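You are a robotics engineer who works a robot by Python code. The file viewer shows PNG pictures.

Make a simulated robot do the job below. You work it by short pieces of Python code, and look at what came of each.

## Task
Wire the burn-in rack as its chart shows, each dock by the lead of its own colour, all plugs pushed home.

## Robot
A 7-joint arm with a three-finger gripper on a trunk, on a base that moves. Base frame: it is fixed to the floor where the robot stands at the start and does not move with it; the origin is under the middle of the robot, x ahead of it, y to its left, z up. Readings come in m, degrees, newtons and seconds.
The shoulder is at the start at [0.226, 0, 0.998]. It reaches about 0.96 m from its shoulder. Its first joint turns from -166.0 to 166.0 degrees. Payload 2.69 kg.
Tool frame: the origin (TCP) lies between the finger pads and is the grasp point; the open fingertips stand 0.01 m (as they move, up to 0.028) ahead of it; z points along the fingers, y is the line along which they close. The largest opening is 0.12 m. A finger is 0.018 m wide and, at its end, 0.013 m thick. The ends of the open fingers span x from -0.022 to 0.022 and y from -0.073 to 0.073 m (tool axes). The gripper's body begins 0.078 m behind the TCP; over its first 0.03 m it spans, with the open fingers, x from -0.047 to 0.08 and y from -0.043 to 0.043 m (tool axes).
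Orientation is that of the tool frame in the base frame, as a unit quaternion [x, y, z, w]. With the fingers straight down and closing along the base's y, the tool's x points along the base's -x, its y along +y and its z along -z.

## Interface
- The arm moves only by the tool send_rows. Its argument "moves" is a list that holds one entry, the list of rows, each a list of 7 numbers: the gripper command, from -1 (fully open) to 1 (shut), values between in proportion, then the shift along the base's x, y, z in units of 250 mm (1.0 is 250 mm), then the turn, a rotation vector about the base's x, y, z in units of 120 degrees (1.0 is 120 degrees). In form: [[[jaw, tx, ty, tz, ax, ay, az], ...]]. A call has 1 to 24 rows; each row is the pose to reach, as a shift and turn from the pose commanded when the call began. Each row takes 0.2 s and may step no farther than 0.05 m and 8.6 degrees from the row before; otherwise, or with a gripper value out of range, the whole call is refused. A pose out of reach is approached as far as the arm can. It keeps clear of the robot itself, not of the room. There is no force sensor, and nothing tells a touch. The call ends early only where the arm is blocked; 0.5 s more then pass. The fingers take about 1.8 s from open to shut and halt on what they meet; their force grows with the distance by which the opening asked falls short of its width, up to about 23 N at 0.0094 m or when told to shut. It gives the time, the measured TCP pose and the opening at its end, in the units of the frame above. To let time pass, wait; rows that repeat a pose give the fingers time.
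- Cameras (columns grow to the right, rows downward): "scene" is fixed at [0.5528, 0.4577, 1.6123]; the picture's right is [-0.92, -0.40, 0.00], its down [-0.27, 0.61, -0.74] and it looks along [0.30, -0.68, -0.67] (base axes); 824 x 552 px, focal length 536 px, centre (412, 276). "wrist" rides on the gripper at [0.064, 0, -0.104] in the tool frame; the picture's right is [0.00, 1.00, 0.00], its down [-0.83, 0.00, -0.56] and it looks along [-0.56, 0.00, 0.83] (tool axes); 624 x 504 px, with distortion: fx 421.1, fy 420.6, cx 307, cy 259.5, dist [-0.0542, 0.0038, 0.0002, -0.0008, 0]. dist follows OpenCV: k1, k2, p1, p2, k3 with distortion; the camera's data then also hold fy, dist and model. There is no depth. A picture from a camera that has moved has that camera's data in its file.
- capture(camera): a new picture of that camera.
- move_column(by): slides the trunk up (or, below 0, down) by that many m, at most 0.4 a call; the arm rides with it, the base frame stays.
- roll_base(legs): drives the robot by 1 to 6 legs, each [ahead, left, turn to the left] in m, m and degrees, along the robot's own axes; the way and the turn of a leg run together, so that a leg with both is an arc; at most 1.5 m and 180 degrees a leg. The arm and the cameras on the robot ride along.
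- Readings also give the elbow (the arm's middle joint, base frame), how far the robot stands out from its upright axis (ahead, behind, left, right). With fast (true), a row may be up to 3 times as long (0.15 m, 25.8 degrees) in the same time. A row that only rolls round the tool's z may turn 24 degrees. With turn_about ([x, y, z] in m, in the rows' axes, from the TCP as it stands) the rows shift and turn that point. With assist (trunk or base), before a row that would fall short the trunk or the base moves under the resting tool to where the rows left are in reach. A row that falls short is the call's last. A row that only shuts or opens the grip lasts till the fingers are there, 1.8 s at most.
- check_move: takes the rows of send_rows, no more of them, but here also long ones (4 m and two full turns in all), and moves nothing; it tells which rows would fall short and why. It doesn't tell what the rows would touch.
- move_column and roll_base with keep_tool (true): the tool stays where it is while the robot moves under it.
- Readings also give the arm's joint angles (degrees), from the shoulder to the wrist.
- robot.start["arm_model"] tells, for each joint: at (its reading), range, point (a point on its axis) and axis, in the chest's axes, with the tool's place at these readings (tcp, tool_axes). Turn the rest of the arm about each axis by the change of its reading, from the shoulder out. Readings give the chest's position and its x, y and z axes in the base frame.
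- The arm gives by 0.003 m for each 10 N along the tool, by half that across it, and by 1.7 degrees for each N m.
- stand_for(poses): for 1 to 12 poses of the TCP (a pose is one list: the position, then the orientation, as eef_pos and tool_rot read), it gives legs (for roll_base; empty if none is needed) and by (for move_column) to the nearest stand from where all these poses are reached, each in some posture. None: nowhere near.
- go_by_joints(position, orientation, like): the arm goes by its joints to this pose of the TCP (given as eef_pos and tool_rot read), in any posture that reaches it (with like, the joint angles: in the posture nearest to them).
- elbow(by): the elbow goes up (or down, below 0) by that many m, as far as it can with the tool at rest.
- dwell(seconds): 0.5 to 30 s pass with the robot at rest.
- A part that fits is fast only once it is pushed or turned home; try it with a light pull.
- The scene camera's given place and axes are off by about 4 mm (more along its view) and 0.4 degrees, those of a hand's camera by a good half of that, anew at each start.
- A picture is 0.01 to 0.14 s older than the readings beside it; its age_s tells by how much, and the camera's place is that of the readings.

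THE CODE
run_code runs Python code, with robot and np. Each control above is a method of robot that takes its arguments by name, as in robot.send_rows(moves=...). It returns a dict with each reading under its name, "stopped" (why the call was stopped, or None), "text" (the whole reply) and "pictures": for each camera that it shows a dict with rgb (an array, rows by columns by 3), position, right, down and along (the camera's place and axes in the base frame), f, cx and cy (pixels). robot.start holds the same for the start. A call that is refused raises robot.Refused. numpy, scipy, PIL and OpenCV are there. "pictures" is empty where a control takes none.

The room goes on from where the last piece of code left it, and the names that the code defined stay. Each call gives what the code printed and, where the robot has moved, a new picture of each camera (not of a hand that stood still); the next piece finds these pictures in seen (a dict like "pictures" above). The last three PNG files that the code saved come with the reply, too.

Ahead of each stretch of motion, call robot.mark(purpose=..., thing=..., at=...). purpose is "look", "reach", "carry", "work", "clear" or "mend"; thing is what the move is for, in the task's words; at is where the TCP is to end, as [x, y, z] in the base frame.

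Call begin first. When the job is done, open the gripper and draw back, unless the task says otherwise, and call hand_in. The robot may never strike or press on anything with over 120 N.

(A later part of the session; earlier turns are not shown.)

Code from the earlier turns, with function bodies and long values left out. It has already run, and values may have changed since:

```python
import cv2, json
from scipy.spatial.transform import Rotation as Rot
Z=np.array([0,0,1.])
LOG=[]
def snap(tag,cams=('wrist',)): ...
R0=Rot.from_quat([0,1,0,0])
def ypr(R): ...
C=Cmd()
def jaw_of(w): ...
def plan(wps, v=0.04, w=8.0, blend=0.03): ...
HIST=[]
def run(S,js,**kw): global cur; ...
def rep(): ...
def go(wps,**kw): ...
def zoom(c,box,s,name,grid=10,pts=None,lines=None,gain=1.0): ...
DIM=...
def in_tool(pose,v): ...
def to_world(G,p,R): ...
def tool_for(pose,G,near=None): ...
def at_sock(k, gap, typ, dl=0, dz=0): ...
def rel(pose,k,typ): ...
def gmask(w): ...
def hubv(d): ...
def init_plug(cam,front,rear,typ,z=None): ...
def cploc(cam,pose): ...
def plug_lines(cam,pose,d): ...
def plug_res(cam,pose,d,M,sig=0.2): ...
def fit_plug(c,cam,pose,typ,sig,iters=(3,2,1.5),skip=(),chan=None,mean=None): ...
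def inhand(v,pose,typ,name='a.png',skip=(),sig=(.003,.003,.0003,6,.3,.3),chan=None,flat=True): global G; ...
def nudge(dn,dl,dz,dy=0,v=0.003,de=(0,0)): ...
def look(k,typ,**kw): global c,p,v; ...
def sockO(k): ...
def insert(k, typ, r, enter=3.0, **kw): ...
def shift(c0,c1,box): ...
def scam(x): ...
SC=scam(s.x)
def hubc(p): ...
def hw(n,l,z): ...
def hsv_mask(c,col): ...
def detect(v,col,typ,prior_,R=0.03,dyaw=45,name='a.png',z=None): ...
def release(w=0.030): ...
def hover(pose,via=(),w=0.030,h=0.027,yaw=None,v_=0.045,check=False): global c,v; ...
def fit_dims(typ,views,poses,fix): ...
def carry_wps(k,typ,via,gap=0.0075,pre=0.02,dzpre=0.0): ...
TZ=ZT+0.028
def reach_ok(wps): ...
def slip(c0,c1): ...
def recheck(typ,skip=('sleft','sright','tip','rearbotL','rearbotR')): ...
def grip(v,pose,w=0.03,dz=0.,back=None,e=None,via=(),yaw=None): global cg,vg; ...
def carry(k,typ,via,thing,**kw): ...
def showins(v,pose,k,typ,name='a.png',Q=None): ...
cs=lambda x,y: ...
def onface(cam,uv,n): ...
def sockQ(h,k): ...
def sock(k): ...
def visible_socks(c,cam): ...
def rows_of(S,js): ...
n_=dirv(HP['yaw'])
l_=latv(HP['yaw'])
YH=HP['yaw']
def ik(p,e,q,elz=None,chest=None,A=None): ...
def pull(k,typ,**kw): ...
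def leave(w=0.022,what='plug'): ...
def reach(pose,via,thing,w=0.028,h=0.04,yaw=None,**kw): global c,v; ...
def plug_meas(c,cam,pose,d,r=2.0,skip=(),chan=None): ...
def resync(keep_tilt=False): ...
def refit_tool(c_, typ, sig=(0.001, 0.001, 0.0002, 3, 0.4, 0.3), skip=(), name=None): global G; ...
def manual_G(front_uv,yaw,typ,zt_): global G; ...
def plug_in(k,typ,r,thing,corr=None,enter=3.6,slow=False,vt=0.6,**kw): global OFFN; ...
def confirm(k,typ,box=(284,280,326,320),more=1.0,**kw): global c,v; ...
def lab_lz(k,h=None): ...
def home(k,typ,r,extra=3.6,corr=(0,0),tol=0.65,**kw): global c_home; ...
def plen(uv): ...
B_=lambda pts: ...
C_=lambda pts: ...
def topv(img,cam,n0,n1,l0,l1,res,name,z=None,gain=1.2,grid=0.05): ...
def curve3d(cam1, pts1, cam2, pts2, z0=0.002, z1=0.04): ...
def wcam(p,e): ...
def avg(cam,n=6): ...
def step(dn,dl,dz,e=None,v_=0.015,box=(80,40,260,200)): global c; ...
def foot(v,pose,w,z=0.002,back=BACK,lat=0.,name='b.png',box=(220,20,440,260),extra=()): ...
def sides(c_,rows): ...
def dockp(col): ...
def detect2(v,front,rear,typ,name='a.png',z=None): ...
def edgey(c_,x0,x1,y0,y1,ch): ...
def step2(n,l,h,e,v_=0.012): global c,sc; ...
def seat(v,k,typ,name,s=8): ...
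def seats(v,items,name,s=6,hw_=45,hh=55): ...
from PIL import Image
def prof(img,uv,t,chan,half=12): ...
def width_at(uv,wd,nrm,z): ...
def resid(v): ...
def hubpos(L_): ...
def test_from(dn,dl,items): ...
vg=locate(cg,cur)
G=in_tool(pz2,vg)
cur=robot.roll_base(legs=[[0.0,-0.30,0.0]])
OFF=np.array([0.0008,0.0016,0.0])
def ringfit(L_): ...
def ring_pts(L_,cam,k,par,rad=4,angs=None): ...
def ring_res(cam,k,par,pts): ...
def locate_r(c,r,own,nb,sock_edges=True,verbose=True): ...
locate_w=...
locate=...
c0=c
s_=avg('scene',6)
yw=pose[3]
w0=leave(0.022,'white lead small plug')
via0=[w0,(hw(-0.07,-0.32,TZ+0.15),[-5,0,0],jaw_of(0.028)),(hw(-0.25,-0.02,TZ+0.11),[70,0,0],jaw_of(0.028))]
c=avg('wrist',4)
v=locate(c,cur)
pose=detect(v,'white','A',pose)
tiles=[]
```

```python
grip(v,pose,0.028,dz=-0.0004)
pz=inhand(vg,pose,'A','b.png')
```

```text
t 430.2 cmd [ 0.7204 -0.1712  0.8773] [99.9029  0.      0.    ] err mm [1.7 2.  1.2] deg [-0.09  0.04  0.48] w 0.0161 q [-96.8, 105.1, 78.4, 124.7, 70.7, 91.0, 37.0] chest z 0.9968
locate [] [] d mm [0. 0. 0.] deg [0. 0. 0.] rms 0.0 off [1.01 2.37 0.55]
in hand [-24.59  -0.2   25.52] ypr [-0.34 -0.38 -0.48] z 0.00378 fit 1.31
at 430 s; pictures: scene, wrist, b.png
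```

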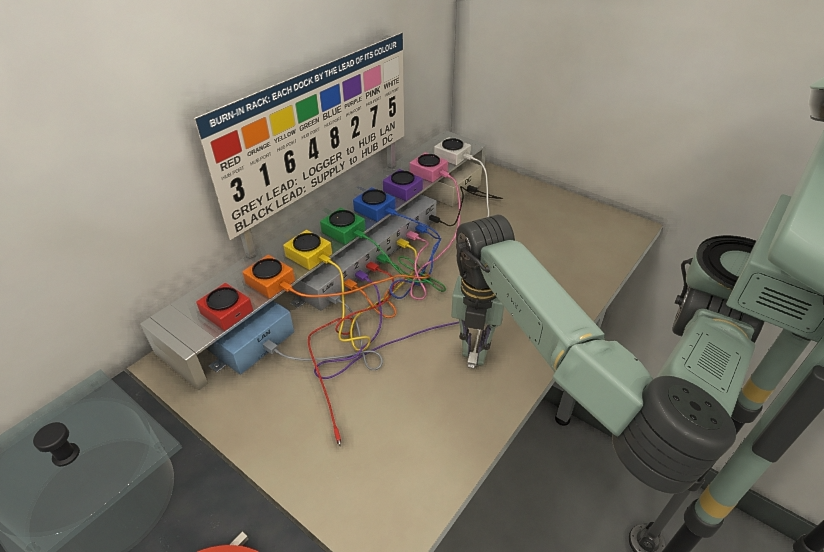

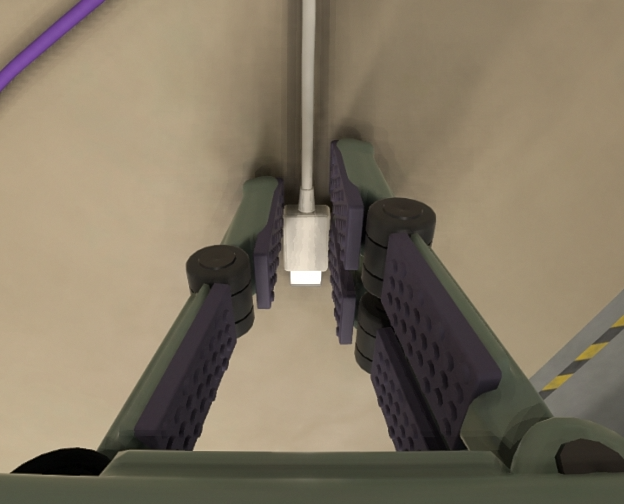

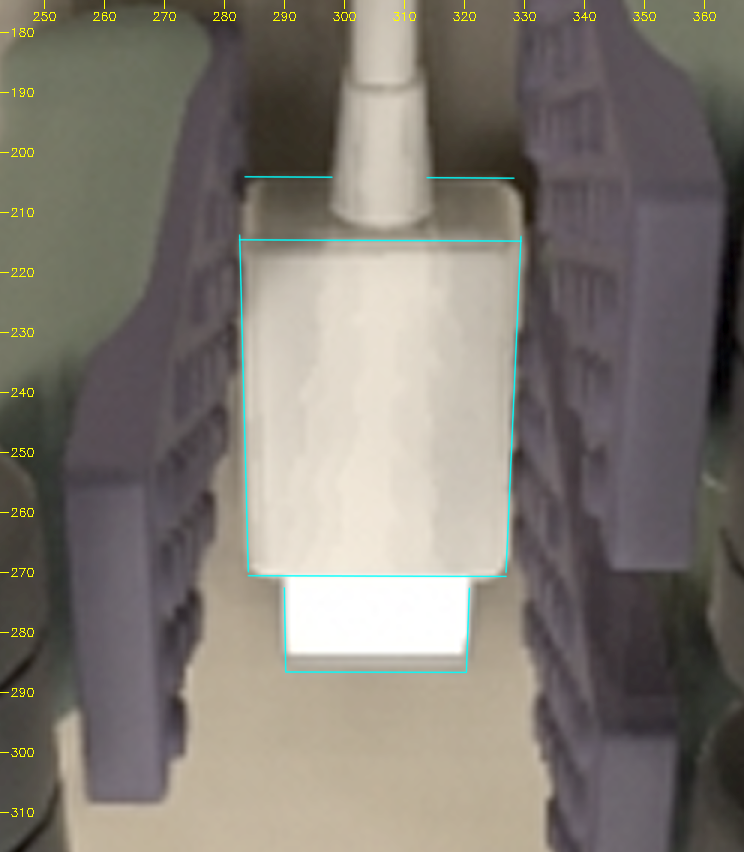

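```python
pc_=tool_for(at_sock('5',0.0075,'A'),G,YH)[0]
robot.mark(purpose='carry',thing='white lead big plug',at=[float(x) for x in pc_])
wp=[(C.p+0.03*Z-0.008*l_,[92,0,0],1,0.03),(hw(-0.29,0.02,TZ+0.07),[50,0,0],1),(hw(-0.21,-0.04,TZ+0.085),[5,0,0],1),(hw(-0.10,-0.022,TZ+0.085),[YH,0,0],1),(pc_-OFF-0.003*n_+0.036*Z,[YH+0.3,0,0],1,0.025)]
assert reach_ok(wp+[(pc_+0.02*n_,[YH,0,0],1)])
go(wp,v=0.046,w=8.3)
c=snap('x');v=locate(c,cur,ks=[]);print(np.round(rel(to_world(G,v['p'],v['R']),'5','A'),2))
fp=at_sock('5',0.009,'A');foot(v,fp,0.016,z=0.025,box=(160,0,460,300))
s_=avg('scene',4);topv(s_,SC,-0.48,0.05,-0.45,0.52,0.0008,'c.png')
```

```text
t 434.3 cmd [ 0.9433 -0.3488  0.9354] [-13.3222   0.       0.    ] err mm [-0.   0.9  1.1] deg [-0.23 -0.17  0.44] w 0.0161 q [-46.7, 103.1, 79.5, 76.4, 79.9, 103.5, 147.9] chest z 0.9965
locate [] ['1', '8'] d mm [ 0.35  0.9  -0.  ] deg [-0.   -0.    0.01] rms 0.05 off [0.04 1.29 1.36]
[11.1  -0.62 37.05 -0.26 -0.55 -0.04]
at 434 s; pictures: scene, wrist, b.png, c.png
```

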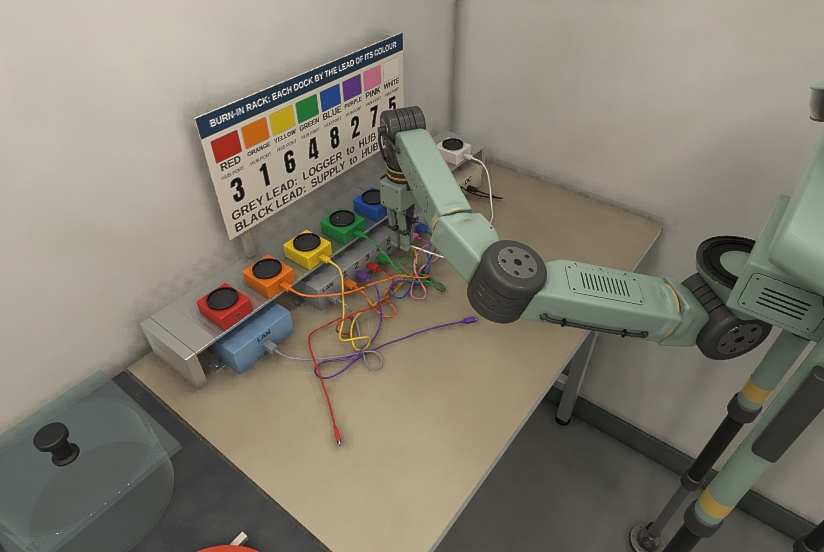

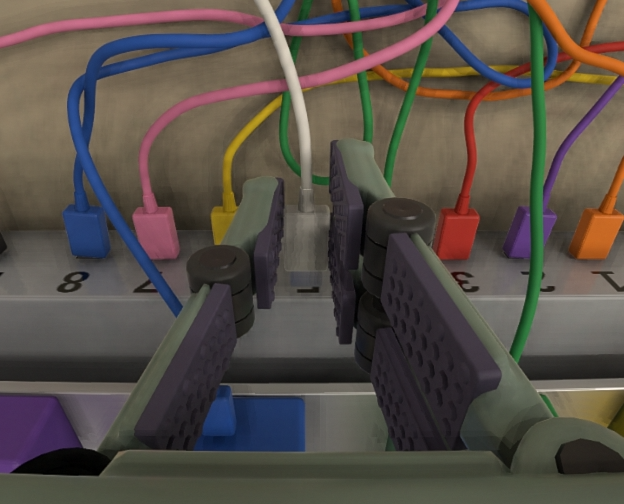

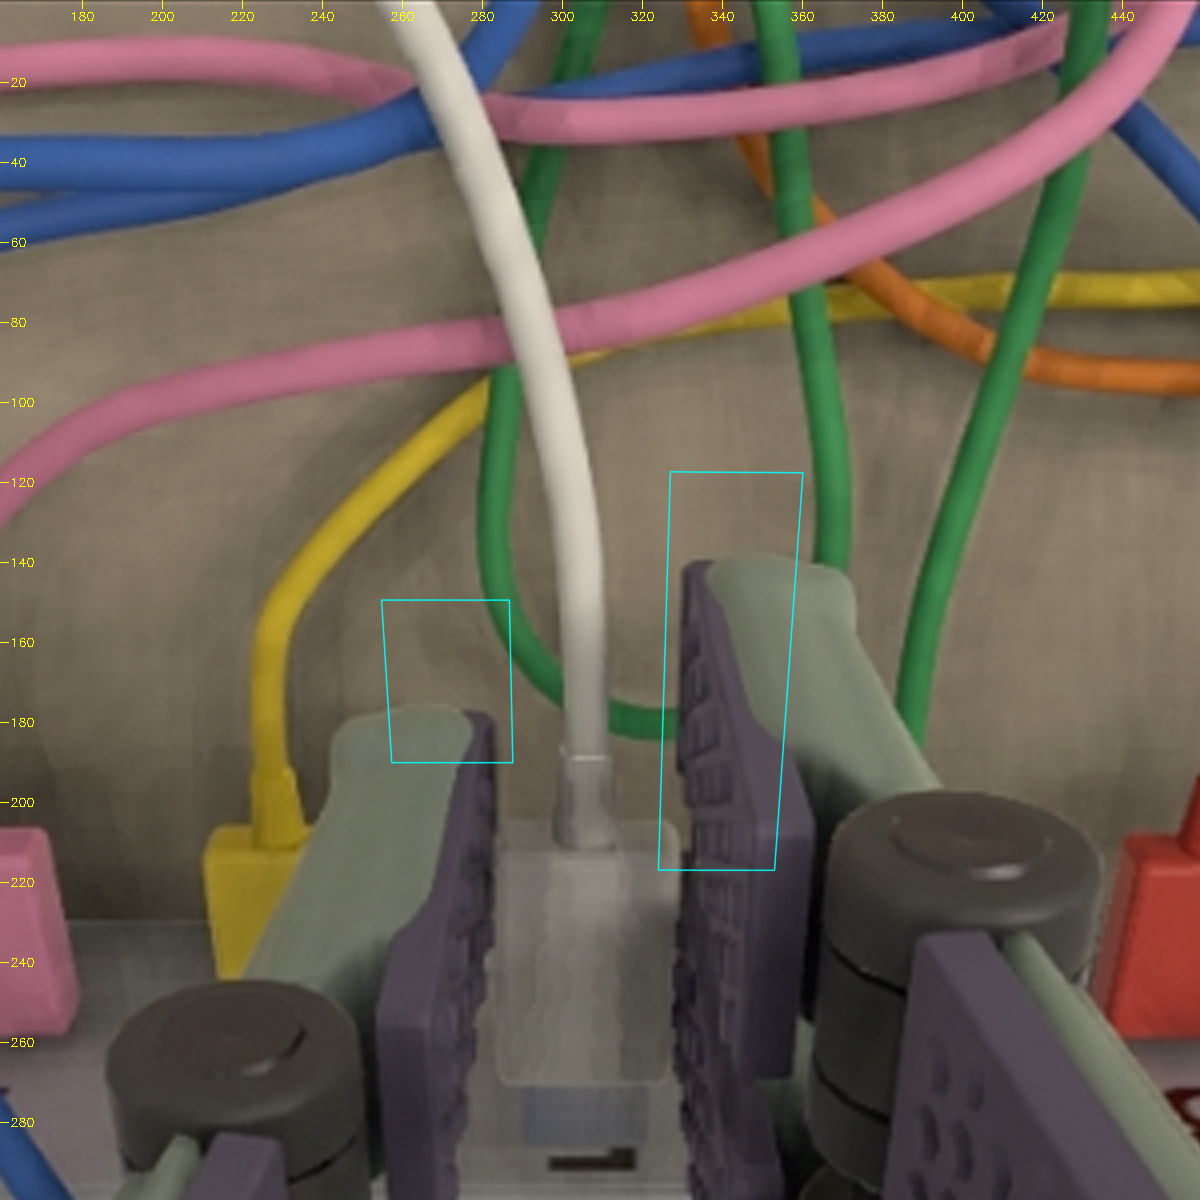

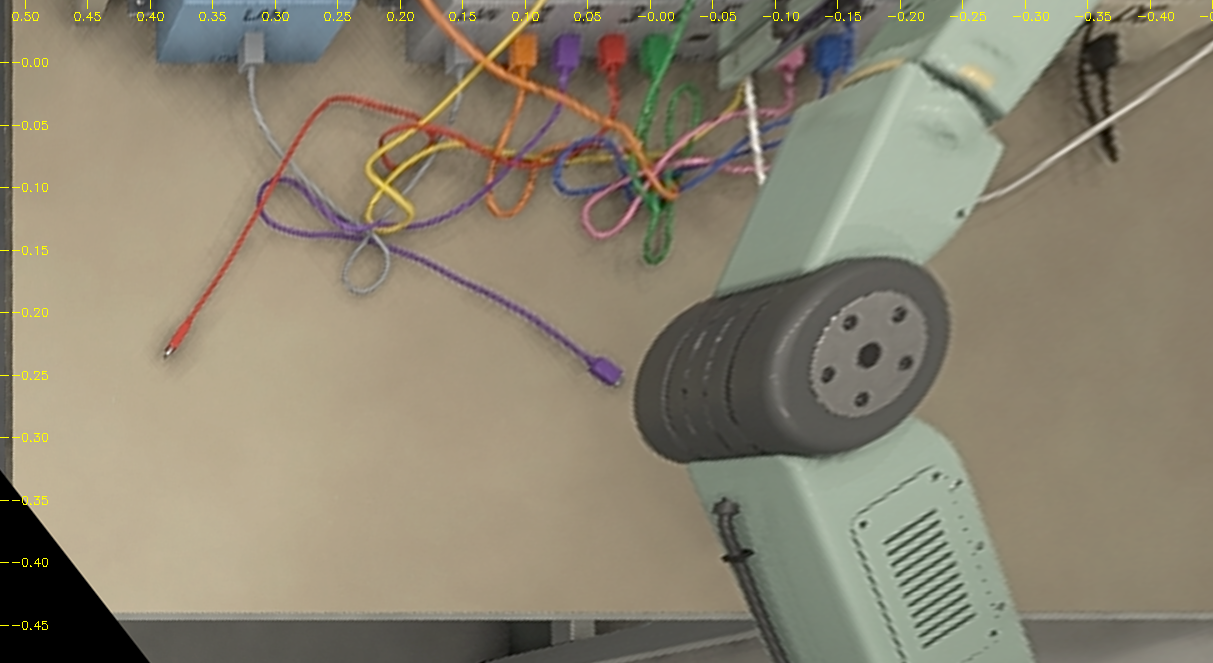

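```python
key='5'
pc,ec=tool_for(at_sock('5',0.0065,'A'),G,YH);ec[1:]=0
off=0.5*(v['p']-C.p)+0.5*OFF;off[2]=0.0004
go([(pc-off-0.003*n_+0.004*Z,ec,1,0.016),(pc-off,ec,1,0.006)])
r=look(key,'A');resid(v)
```

```text
t 435.8 cmd [ 0.9474 -0.3495  0.899 ] [-13.2811   0.       0.    ] err mm [1.9 3.1 0.1] deg [-0.16 -0.05  0.46] w 0.0161 q [-47.0, 100.3, 81.7, 77.6, 82.0, 100.6, 147.8] chest z 0.9965
locate ['5'] ['5', '7', '8'] d mm [ 0.3  -0.41  0.16] deg [ 0.02 -0.01 -0.01] rms 2.1 off [1.55 2.34 0.46]
gap,lat,vert,yaw,pitch,roll [ 5.37  0.72 -0.19 -0.17 -0.43 -0.01]
[(('5', 0), -0.11), (('5', 1), -0.03), (('5', 2), -0.07), (('5', 3), -0.04)]
['5', '7', '8'] [ 0.1 -0.2 -4.9  4.   0.3 -0.6]
at 436 s; pictures: scene, wrist, a.png
```

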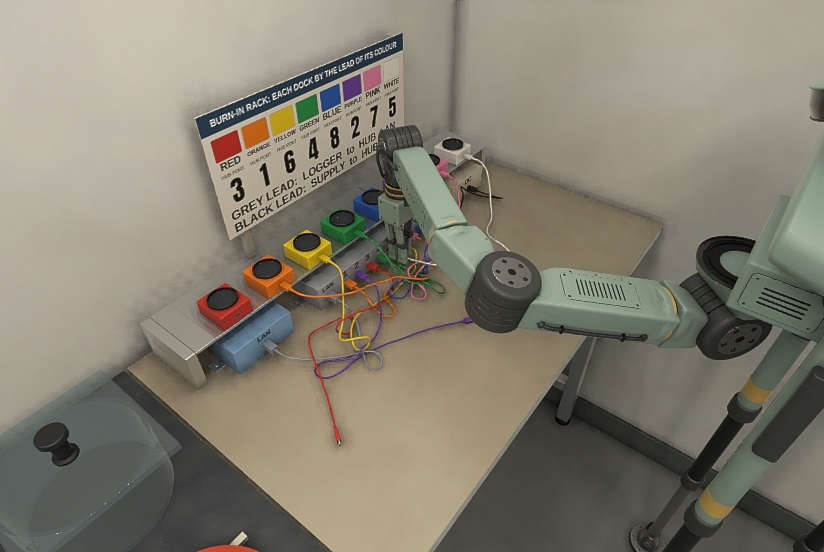

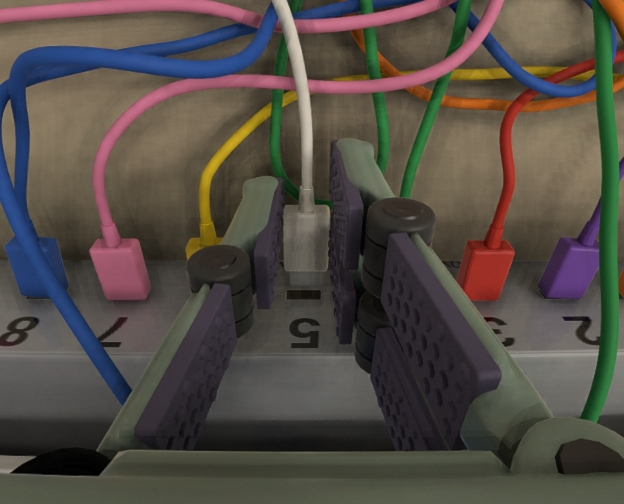

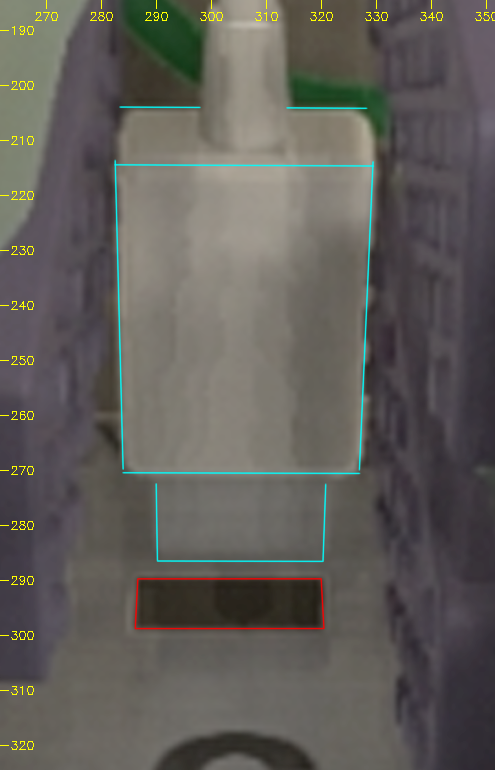

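```python
labs=['5','8','2']
r=look(key,'A',labs=labs);resid(v)
r=plug_in(key,'A',r,'white lead big plug into hub port 5',corr=(r[1]-0.1,r[2]-0.25),enter=3.3,vt=0.3,labs=labs)
```

```text
locate ['5'] ['5', '8', '2'] d mm [ 0.21 -0.41  0.23] deg [ 0.05 -0.03  0.03] rms 0.93 off [1.46 2.32 0.53]
gap,lat,vert,yaw,pitch,roll [ 5.45  0.74 -0.11 -0.13 -0.42  0.03]
[(('5', 0), -0.17), (('5', 1), -0.08), (('5', 2), -0.02), (('5', 3), 0.01)]
['5', '8', '2'] [-0.4 -0.3  0.3 -0.3  1.6 -0.4]
t 436.9 cmd [ 0.9566 -0.3524  0.8993] [-13.1895   0.       0.    ] err mm [-0.5  1.7  1.4] deg [-0.13 -0.42  0.64] w 0.0161 q [-45.6, 100.4, 82.1, 75.1, 82.1, 100.9, 148.8] chest z 0.9965
locate [] ['5', '8', '2'] d mm [-0.57 -0.39 -0.26] deg [-0.03  0.01  0.07] rms 0.21 off [-1.51  2.18  0.78]
gap,lat,vert,yaw,pitch,roll [-0.96  0.09  0.28  0.02 -0.81  0.13]
DID NOT ENTER
at 437 s; pictures: scene, wrist, a.png
```

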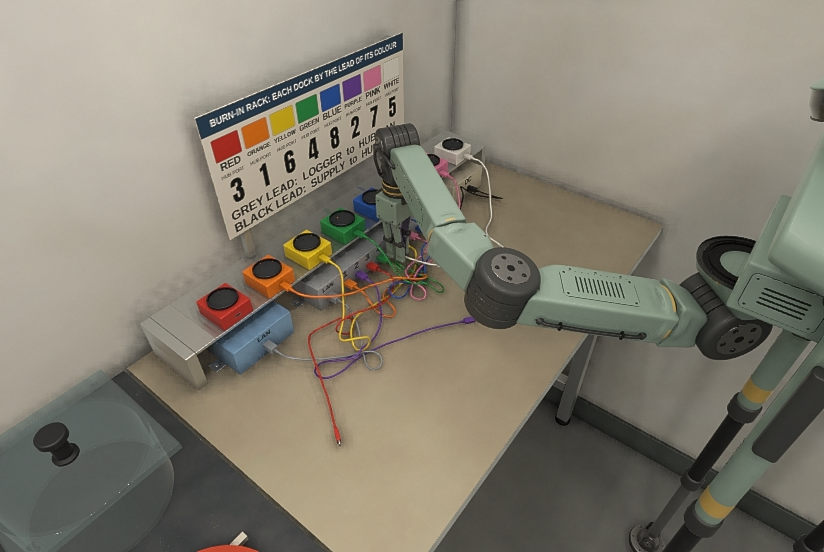

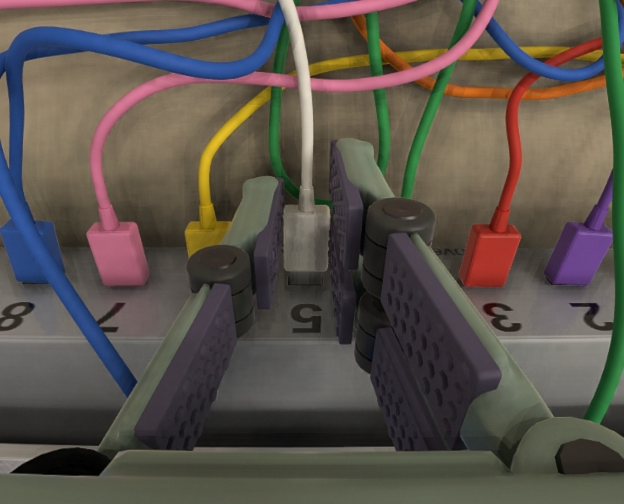

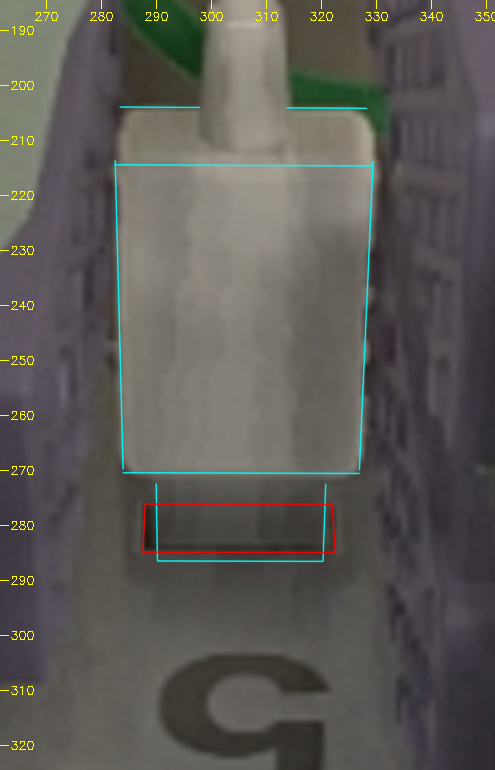

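```python
r0=r.copy();nudge(1.4,-0.05,0);r=look(key,'A',labs=labs,ks=[])
if r0[0]-r[0]>0.7:
    r=home(key,'A',r,corr=(r[1]*0.6,0),labs=labs,ks=[])
```

```text
t 437.2 cmd [ 0.9579 -0.3528  0.8993] [-13.1895   0.       0.    ] err mm [-0.6  3.1  0.4] deg [-0.02 -0.65  0.62] w 0.0161 q [-45.3, 100.4, 82.1, 74.7, 82.1, 101.0, 149.0] chest z 0.9965
locate [] ['5', '8', '2'] d mm [-0.53 -0.47  0.01] deg [ 0.05 -0.01 -0.02] rms 0.38 off [-2.01  2.18  0.97]
gap,lat,vert,yaw,pitch,roll [-1.76  0.08  0.33  0.05 -1.04  0.18]
t 438.3 cmd [ 0.965  -0.3546  0.8993] [-13.1895   0.       0.    ] err mm [-2.6  3.   0.6] deg [ 0.1  -0.99  0.58] w 0.0161 q [-43.9, 100.4, 82.5, 72.1, 82.2, 101.4, 149.9] chest z 0.9967
locate [] ['5', '2'] d mm [-0.61  0.09 -0.36] deg [-0.02  0.01  0.02] rms 0.23 off [-2.96  2.02  1.12]
gap,lat,vert,yaw,pitch,roll [-7.93 -0.08  0.29  0.21 -1.38  0.08]
press 25 N; shoulder gap 0.46
t 438.9 cmd [ 0.9603 -0.3534  0.8993] [-13.1895   0.       0.    ] err mm [1.7 1.8 0.2] deg [ 0.33 -0.05  0.46] w 0.0161 q [-44.7, 100.4, 82.3, 73.6, 82.4, 100.7, 149.1] chest z 0.9968
locate [] ['5', '2'] d mm [-0.03  0.09 -0.03] deg [ 0.04 -0.01 -0.05] rms 0.75 off [1.67 2.01 0.84]
gap,lat,vert,yaw,pitch,roll [-8.17 -0.03  0.55  0.37 -0.44  0.01]
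pull 5 N; shoulder gap 0.04
at 439 s; pictures: scene, wrist, a.png
```

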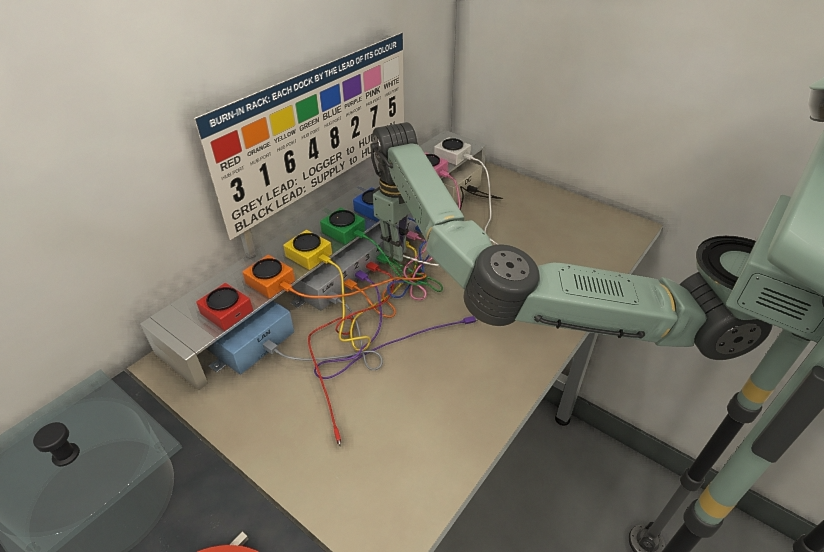

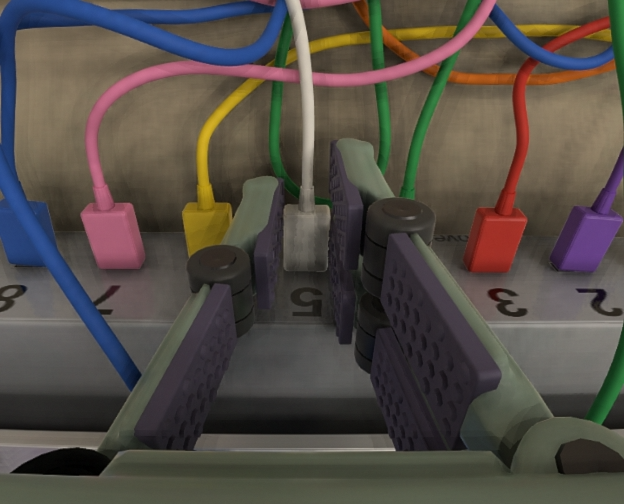

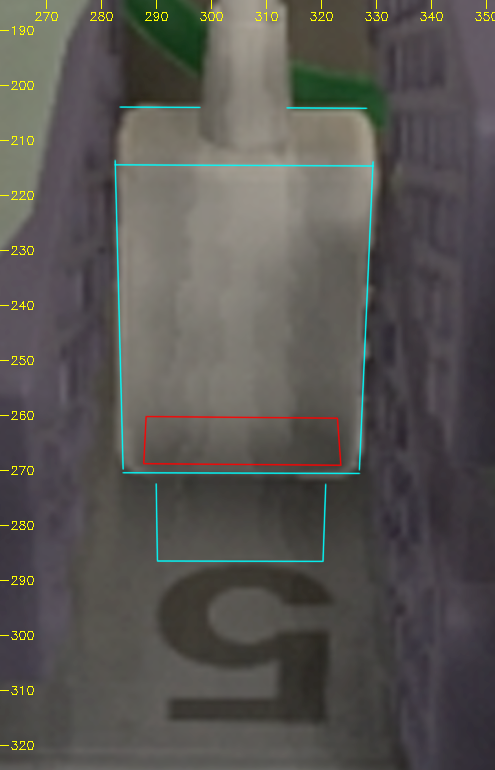

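```python
c=avg('wrist',6);v=locate(c,cur,labs=['5','2'],ks=[])
Lh=[L_ for L_ in LOG if L_['cam']=='wrist' and L_['tag']=='x' and abs(hubpos(L_)[1]+0.017)<0.01 and hubpos(L_)[2]>0.05][-1]
h_=min(HIST,key=lambda h:np.linalg.norm(np.array(h[2]['eef_pos'])-np.array(Lh['eef_pos'])));vh=locate(Lh,h_[2],ks=[])
zoom(Lh,(0,0,320,340),3,'a.png',grid=20,gain=1.2);zoom(c,(0,0,320,420),3,'b.png',grid=20,gain=1.2)
zoom(LOG[[i for i,L_ in enumerate(LOG) if L_['cam']=='scene'][-2]],(370,190,470,300),10,'c.png',grid=10,gain=1.2)
```

```text
locate [] ['5', '2'] d mm [-0.17  0.    0.09] deg [ 0.04 -0.01 -0.05] rms 0.77 off [1.56 1.9  0.95]
locate [] ['1', '8'] d mm [ 0.35  0.9  -0.  ] deg [-0.   -0.    0.01] rms 0.05 off [-17.55   1.81  37.4 ]
at 439 s; pictures: a.png, b.png, c.png
```

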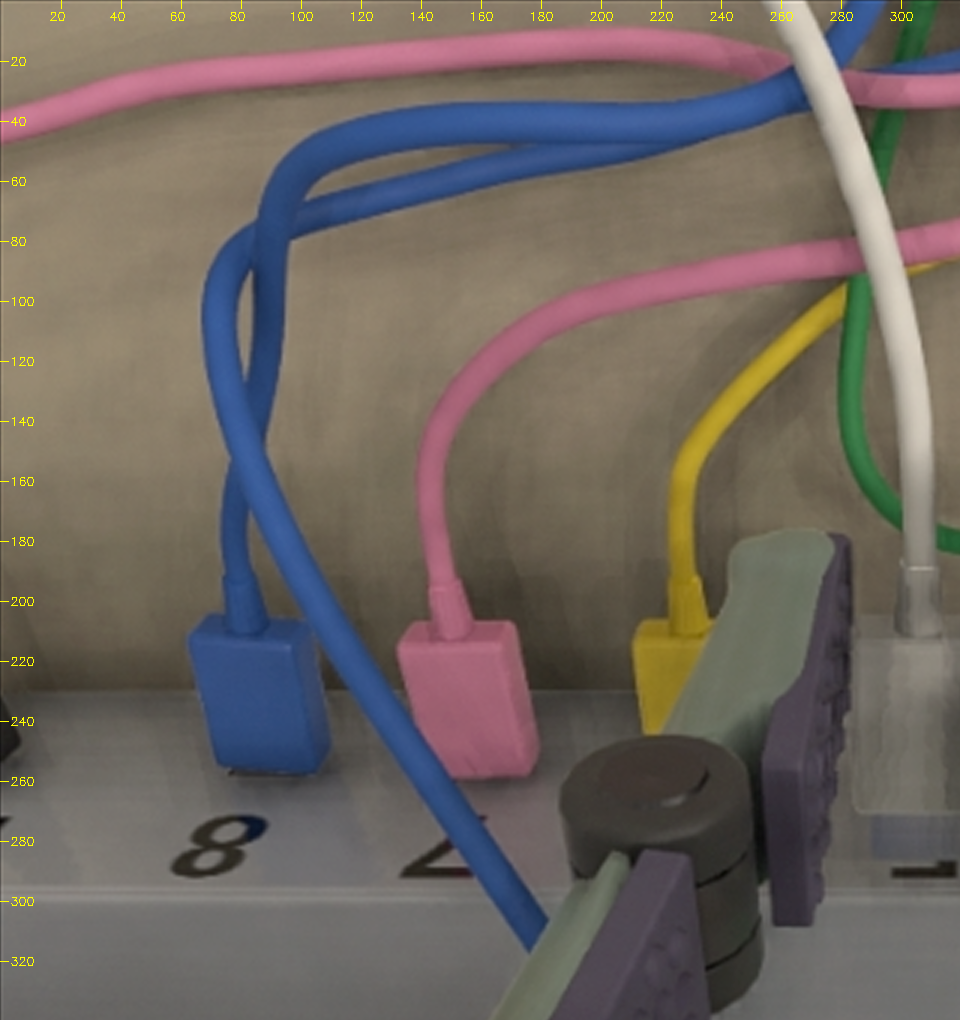

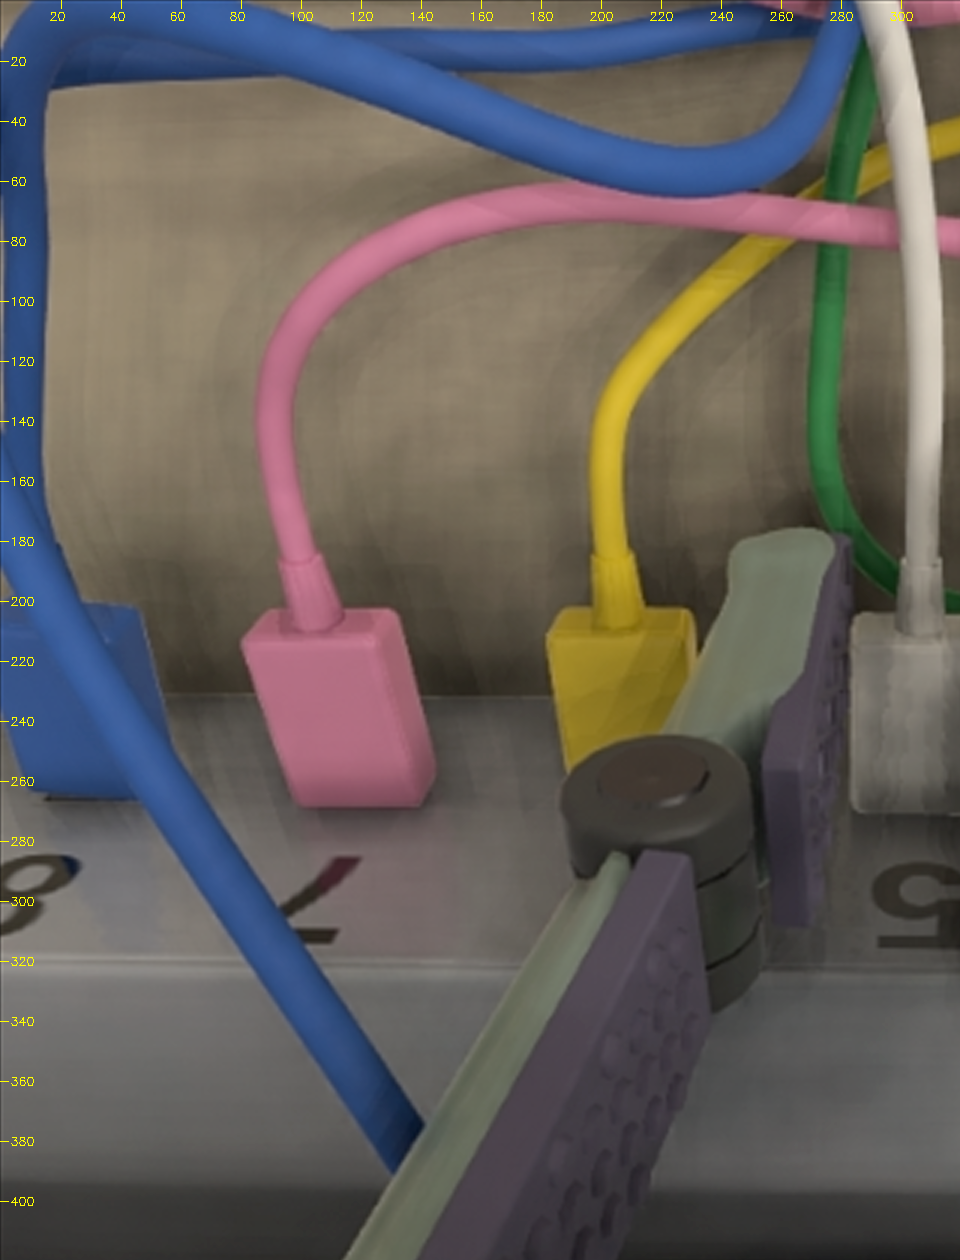

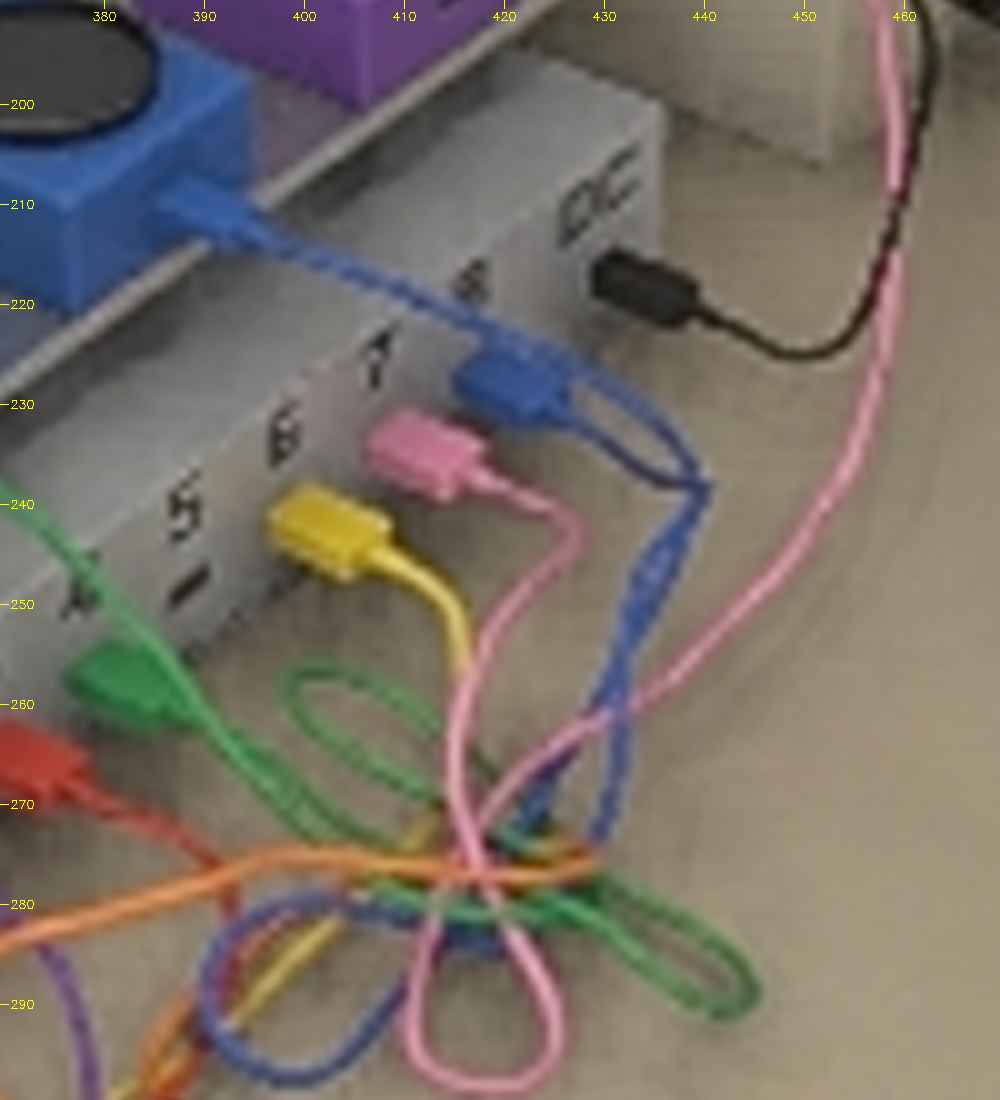

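```python
sp=[(394,212),(400,215),(410,219),(418,222.5),(426,226.5),(433,231),(438,235.5),(440,239),(437,244),(433,249)]
Q=curve3d(vh['cam'],[(178,310),(150,268),(125,230),(104,195),(87,160),(76,130),(73,100),(80,82)],SC,sp,0.02,0.10)
seats(vh,[('8','A'),('7','A'),('3','A'),('2','A'),('1','A')],'a.png',s=4,hw_=35,hh=45)
seats(v,[('8','A'),('7','A'),('3','A'),('2','A')],'b.png',s=4,hw_=40,hh=50)
```

```text
(178, 310) n,l [-0.024  -0.0567] h 0.0935 res 0.09
(150, 268) n,l [-0.0341 -0.0657] h 0.0855 res 0.07
(125, 230) n,l [-0.0433 -0.074 ] h 0.078 res 0.05
(104, 195) n,l [-0.0516 -0.0818] h 0.07 res 0.1
(87, 160) n,l [-0.0602 -0.0886] h 0.0615 res 0.04
(76, 130) n,l [-0.0677 -0.0938] h 0.0535 res 0.02
(73, 100) n,l [-0.0761 -0.0953] h 0.0475 res 0.05
(80, 82) n,l [-0.0803 -0.0953] h 0.0395 res 0.02
at 439 s; pictures: a.png, b.png
```

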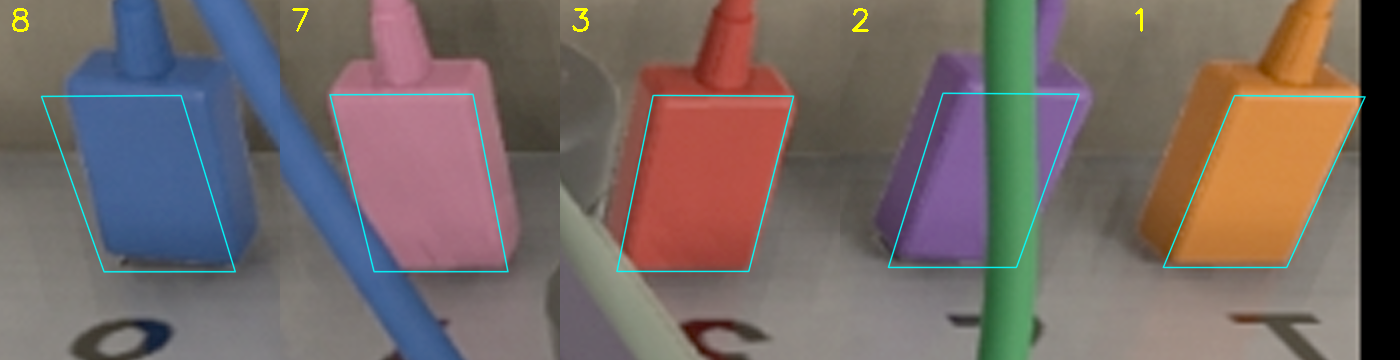

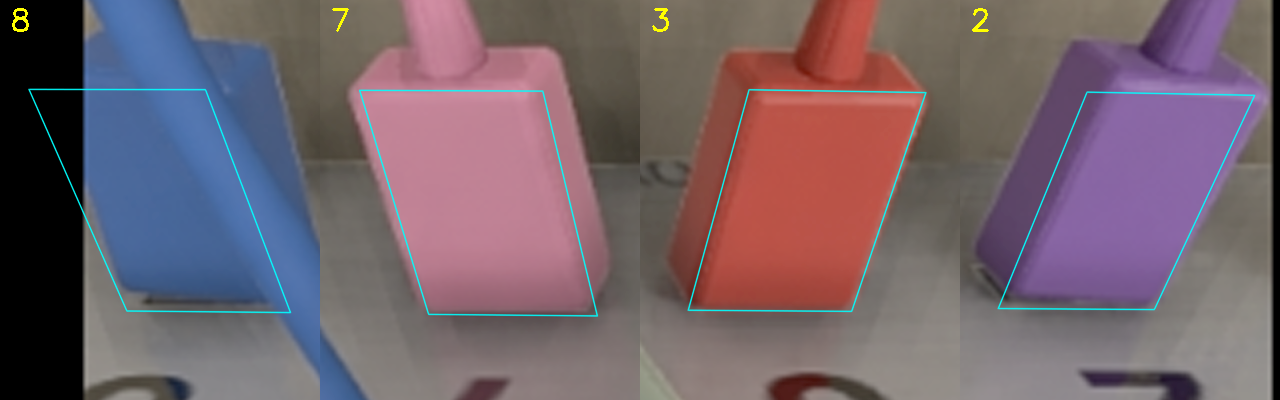

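```python
GA=(np.array([-0.0244,-0.0002,0.0255]),G[1]*Rot.identity());GA=(GA[0],in_tool(np.r_[0,0,0,0,0,0.],dict(p=np.zeros(3),R=R0))[1]);print(to_world(GA,np.zeros(3),R0))
p8,e8=tool_for(at_sock('8',-DIM['A']['sl']+0.0017,'A'),GA,YH);print(hubc(p8),e8)
w0=leave(0.022,'white lead big plug');j=jaw_of(0.0238)
wp=[w0,(hw(-0.036,-0.022,TZ+0.108),[YH,0,0],j,0.035),(hw(-0.034,-0.06,TZ+0.122),[YH,0,0],j,0.035),(hw(-0.031,-0.118,TZ+0.112),[YH,0,0],j,0.035),(p8-OFF+0.022*Z,[YH+0.1,0,0],j,0.025)]
assert reach_ok(wp+[(p8+0.01*n_,[YH,0,0],1)])
robot.mark(purpose='mend',thing='blue lead big plug, levered askew in port 8',at=[float(x) for x in p8])
go(wp,v=0.046,w=8.3)
c=snap('hover');v=locate(c,cur);resid(v);print(hubv(v['p']-p8)*1e3,ypr(v['R']))
fp=at_sock('8',-DIM['A']['sl']+0.0017,'A');foot(v,fp,0.0238,z=0.029,box=(200,80,440,340))
```

```text
[ 0.0244 -0.0002 -0.0255  0.     -0.      0.    ]
[-0.0261 -0.1188  0.0255] [-13.6222  -0.       0.    ]
t 441.9 cmd [ 0.9366 -0.4518  0.9215] [-13.5222   0.       0.    ] err mm [1.4 1.3 1.1] deg [ 0.08 -0.17  0.44] w 0.0236 q [-35.3, 102.9, 82.0, 73.4, 80.1, 101.7, 139.8] chest z 0.9968
locate [] ['5', '6', '8'] d mm [ 0.04 -0.09 -0.04] deg [ 0.   -0.   -0.02] rms 0.23 off [0.73 1.2  1.1 ]
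[]
['5', '6', '8'] [-0.2  0.2  0.3 -0.  -0.2 -0.3]
[ 0.33   -0.5468 23.1011] [-13.4554  -0.1675   0.4459]
at 442 s; pictures: scene, wrist, b.png
```

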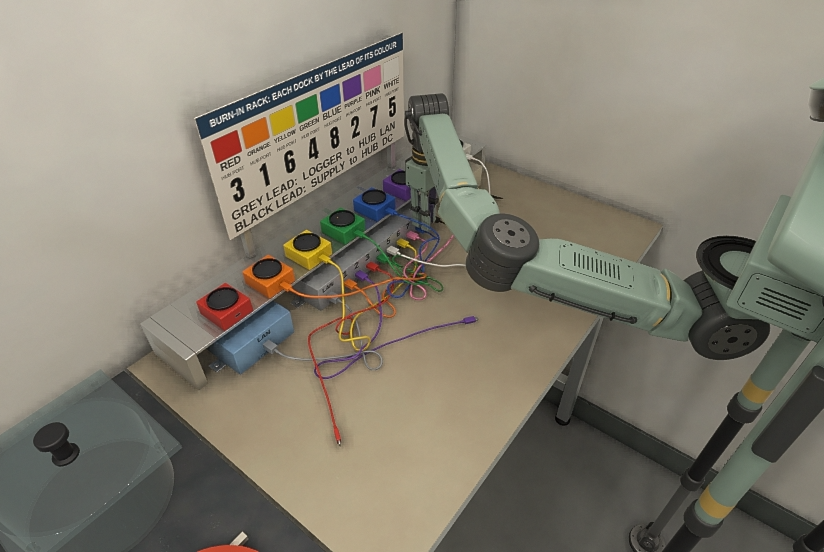

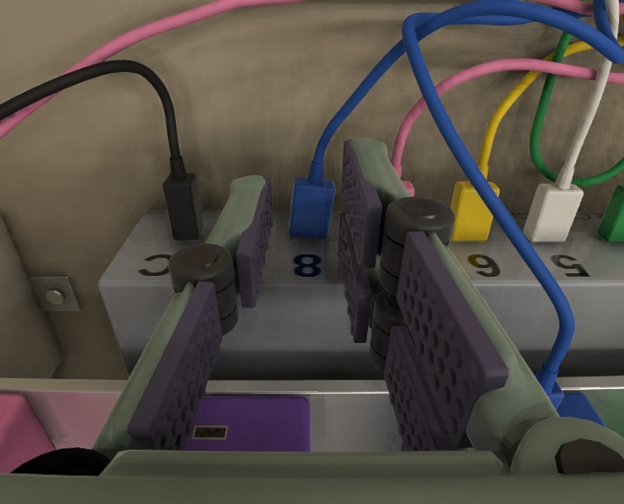

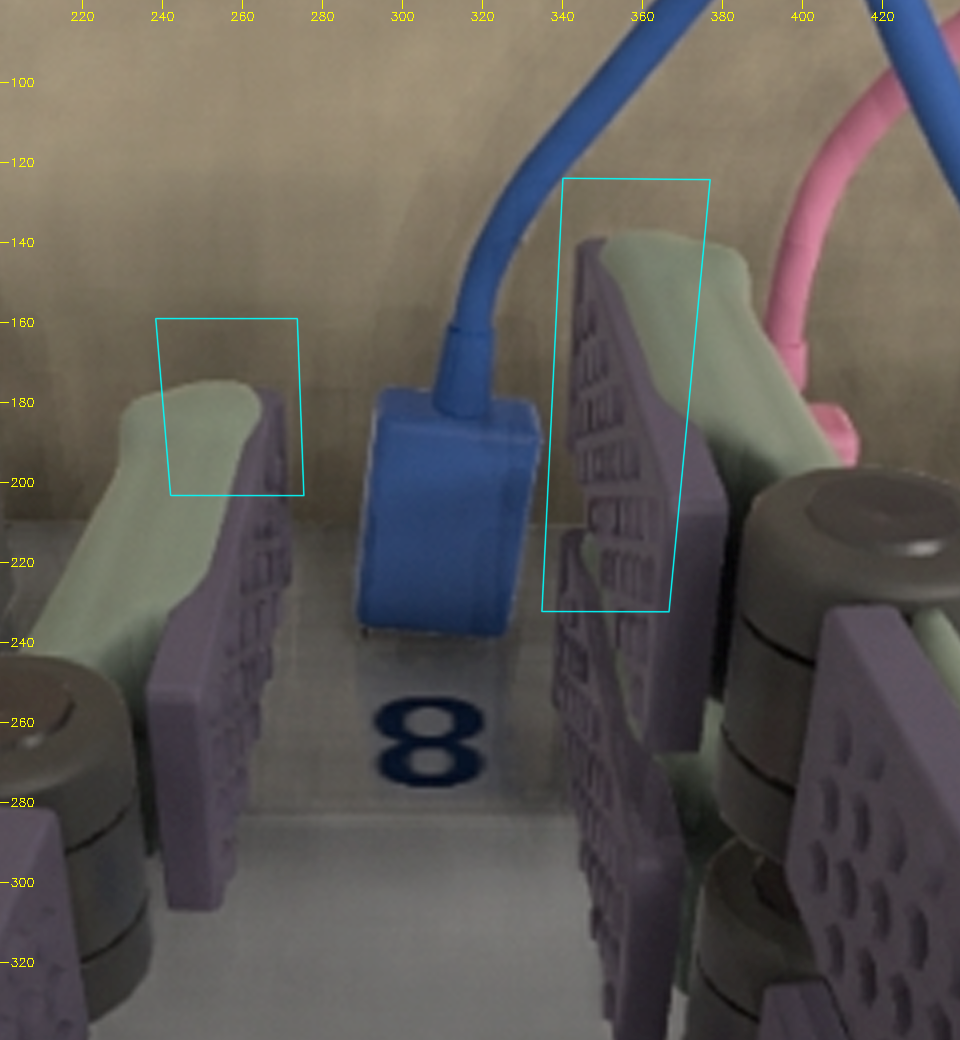

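```python
d=p8-v['p']+0.0003*l_+0.0003*Z
S,js=plan([(C.p+d,[YH-0.1,0,0],C.jaw,0.010)]);S=np.vstack([S,S[-1]]);js=js+[1.0]
run(S,js);rep();c=snap('grip');labs=['8','6','5'];v=locate(c,cur,ks=[],labs=labs);resid(v)
p0=at_sock('8',-DIM['A']['sl']+0.001,'A');print(p0)
pz,e_=fit_plug(c,v['cam'],p0,'A',[.002,.002,.0002,3,.5,.5]);G=in_tool(pz,v)
print('in hand',np.round(G[0]*1e3,2),np.round(to_world(G,np.zeros(3),R0)[3:],2),e_);r=rel(pz,'8','A');print(np.round(r,2));showins(v,pz,'8','A',Q=sockO('8'))
```

```text
t 443.7 cmd [ 0.9365 -0.4509  0.8987] [-13.7222   0.       0.    ] err mm [ 1.1  1.3 -0.5] deg [ 0.28 -0.17  0.44] w 0.0165 q [-36.0, 101.1, 83.1, 75.2, 81.2, 99.8, 139.2] chest z 0.9968
locate [] ['8', '6', '5'] d mm [0.03 0.27 0.11] deg [-0.01  0.   -0.01] rms 0.4 off [0.71 1.65 0.08]
[]
['8', '6', '5'] [-0.4 -0.2  0.7  0.3 -0.4 -0.2]
[  0.9618  -0.4563   0.874  -13.6222   0.       0.    ]
in hand [-24.44  -1.29  24.86] [-4.31 -0.97 -0.98] 1.9882945269574601
[-6.83 -0.69 -0.33 -4.12 -1.17 -0.55]
at 444 s; pictures: scene, wrist, a.png
```

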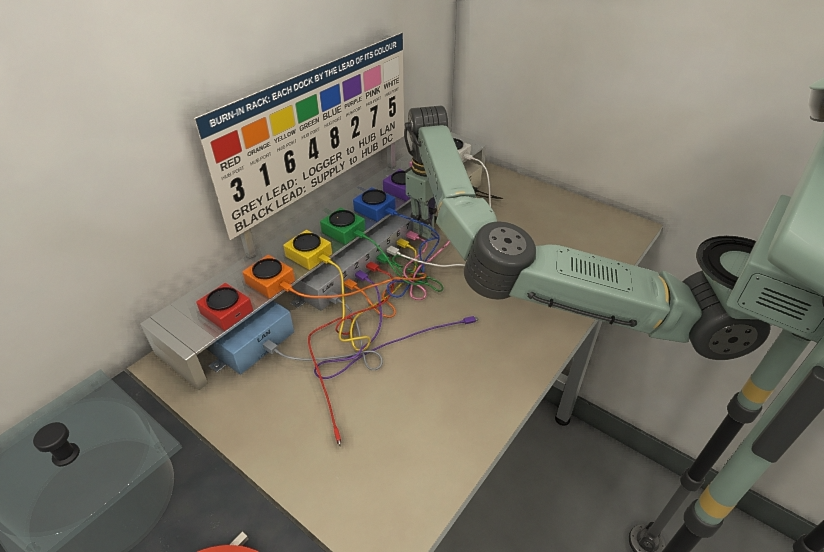

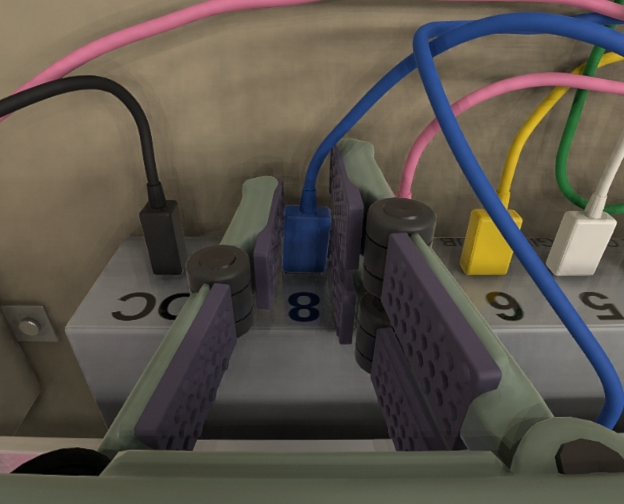

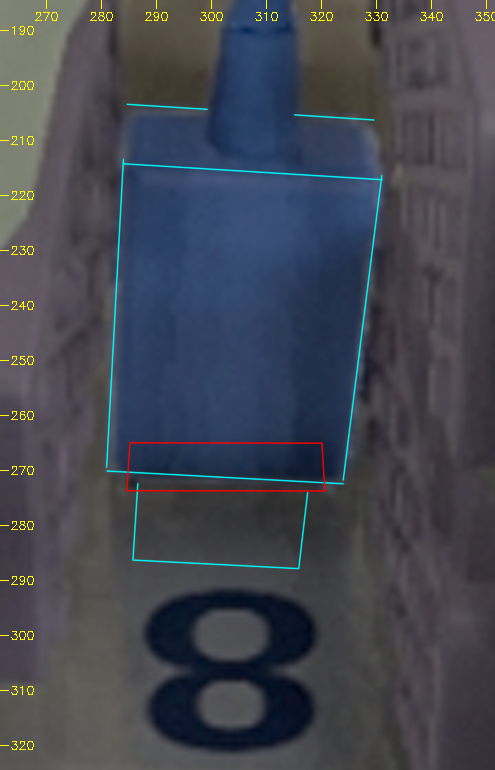

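```python
OFFN=0.7;c0=c
nudge(5.2,-1.4,0.3,dy=0.8,v=0.003)
c=snap('so');v=locate(c,cur,ks=[],labs=labs)
def refit(k,typ,name='a.png',sig=(.001,.001,.0002,2,.5,.5)):
    global G
    pz,e_=fit_plug(c,v['cam'],to_world(G,v['p'],v['R']),typ,list(sig));G=in_tool(pz,v);r=rel(pz,k,typ)
    print('in hand',np.round(G[0]*1e3,2),np.round(to_world(G,np.zeros(3),R0)[3:],2),round(e_,2),'rel',np.round(r,2),'force',round(-(hubv(v['p']-C.p)[0]*1e3-OFFN)/0.15),'shoulder gap',round(r[0]+DIM[typ]['sl']*1e3-0.72*r[2],2))
    showins(v,pz,k,typ,Q=sockO(k));return r
r=refit('8','A');zoom(c,(270,180,345,325),7,'b.png',grid=10,gain=1.7)
```

```text
t 444.6 cmd [ 0.9412 -0.4535  0.899 ] [-12.9222   0.       0.    ] err mm [-0.   3.1 -0. ] deg [ 0.18 -0.65  0.62] w 0.0165 q [-35.1, 101.1, 83.4, 73.7, 81.0, 100.3, 139.3] chest z 0.9969
locate [] ['8', '6', '5'] d mm [-0.55 -0.54 -0.57] deg [-0.    0.   -0.03] rms 1.29 off [-2.4   1.86 -0.32]
in hand [-24.38  -1.61  24.76] [-5.51 -0.69 -1.9 ] 2.25 rel [-8.65 -1.91 -0.58 -4.65 -1.4  -1.35] force 21 shoulder gap 0.37
at 445 s; pictures: scene, wrist, a.png, b.png
```

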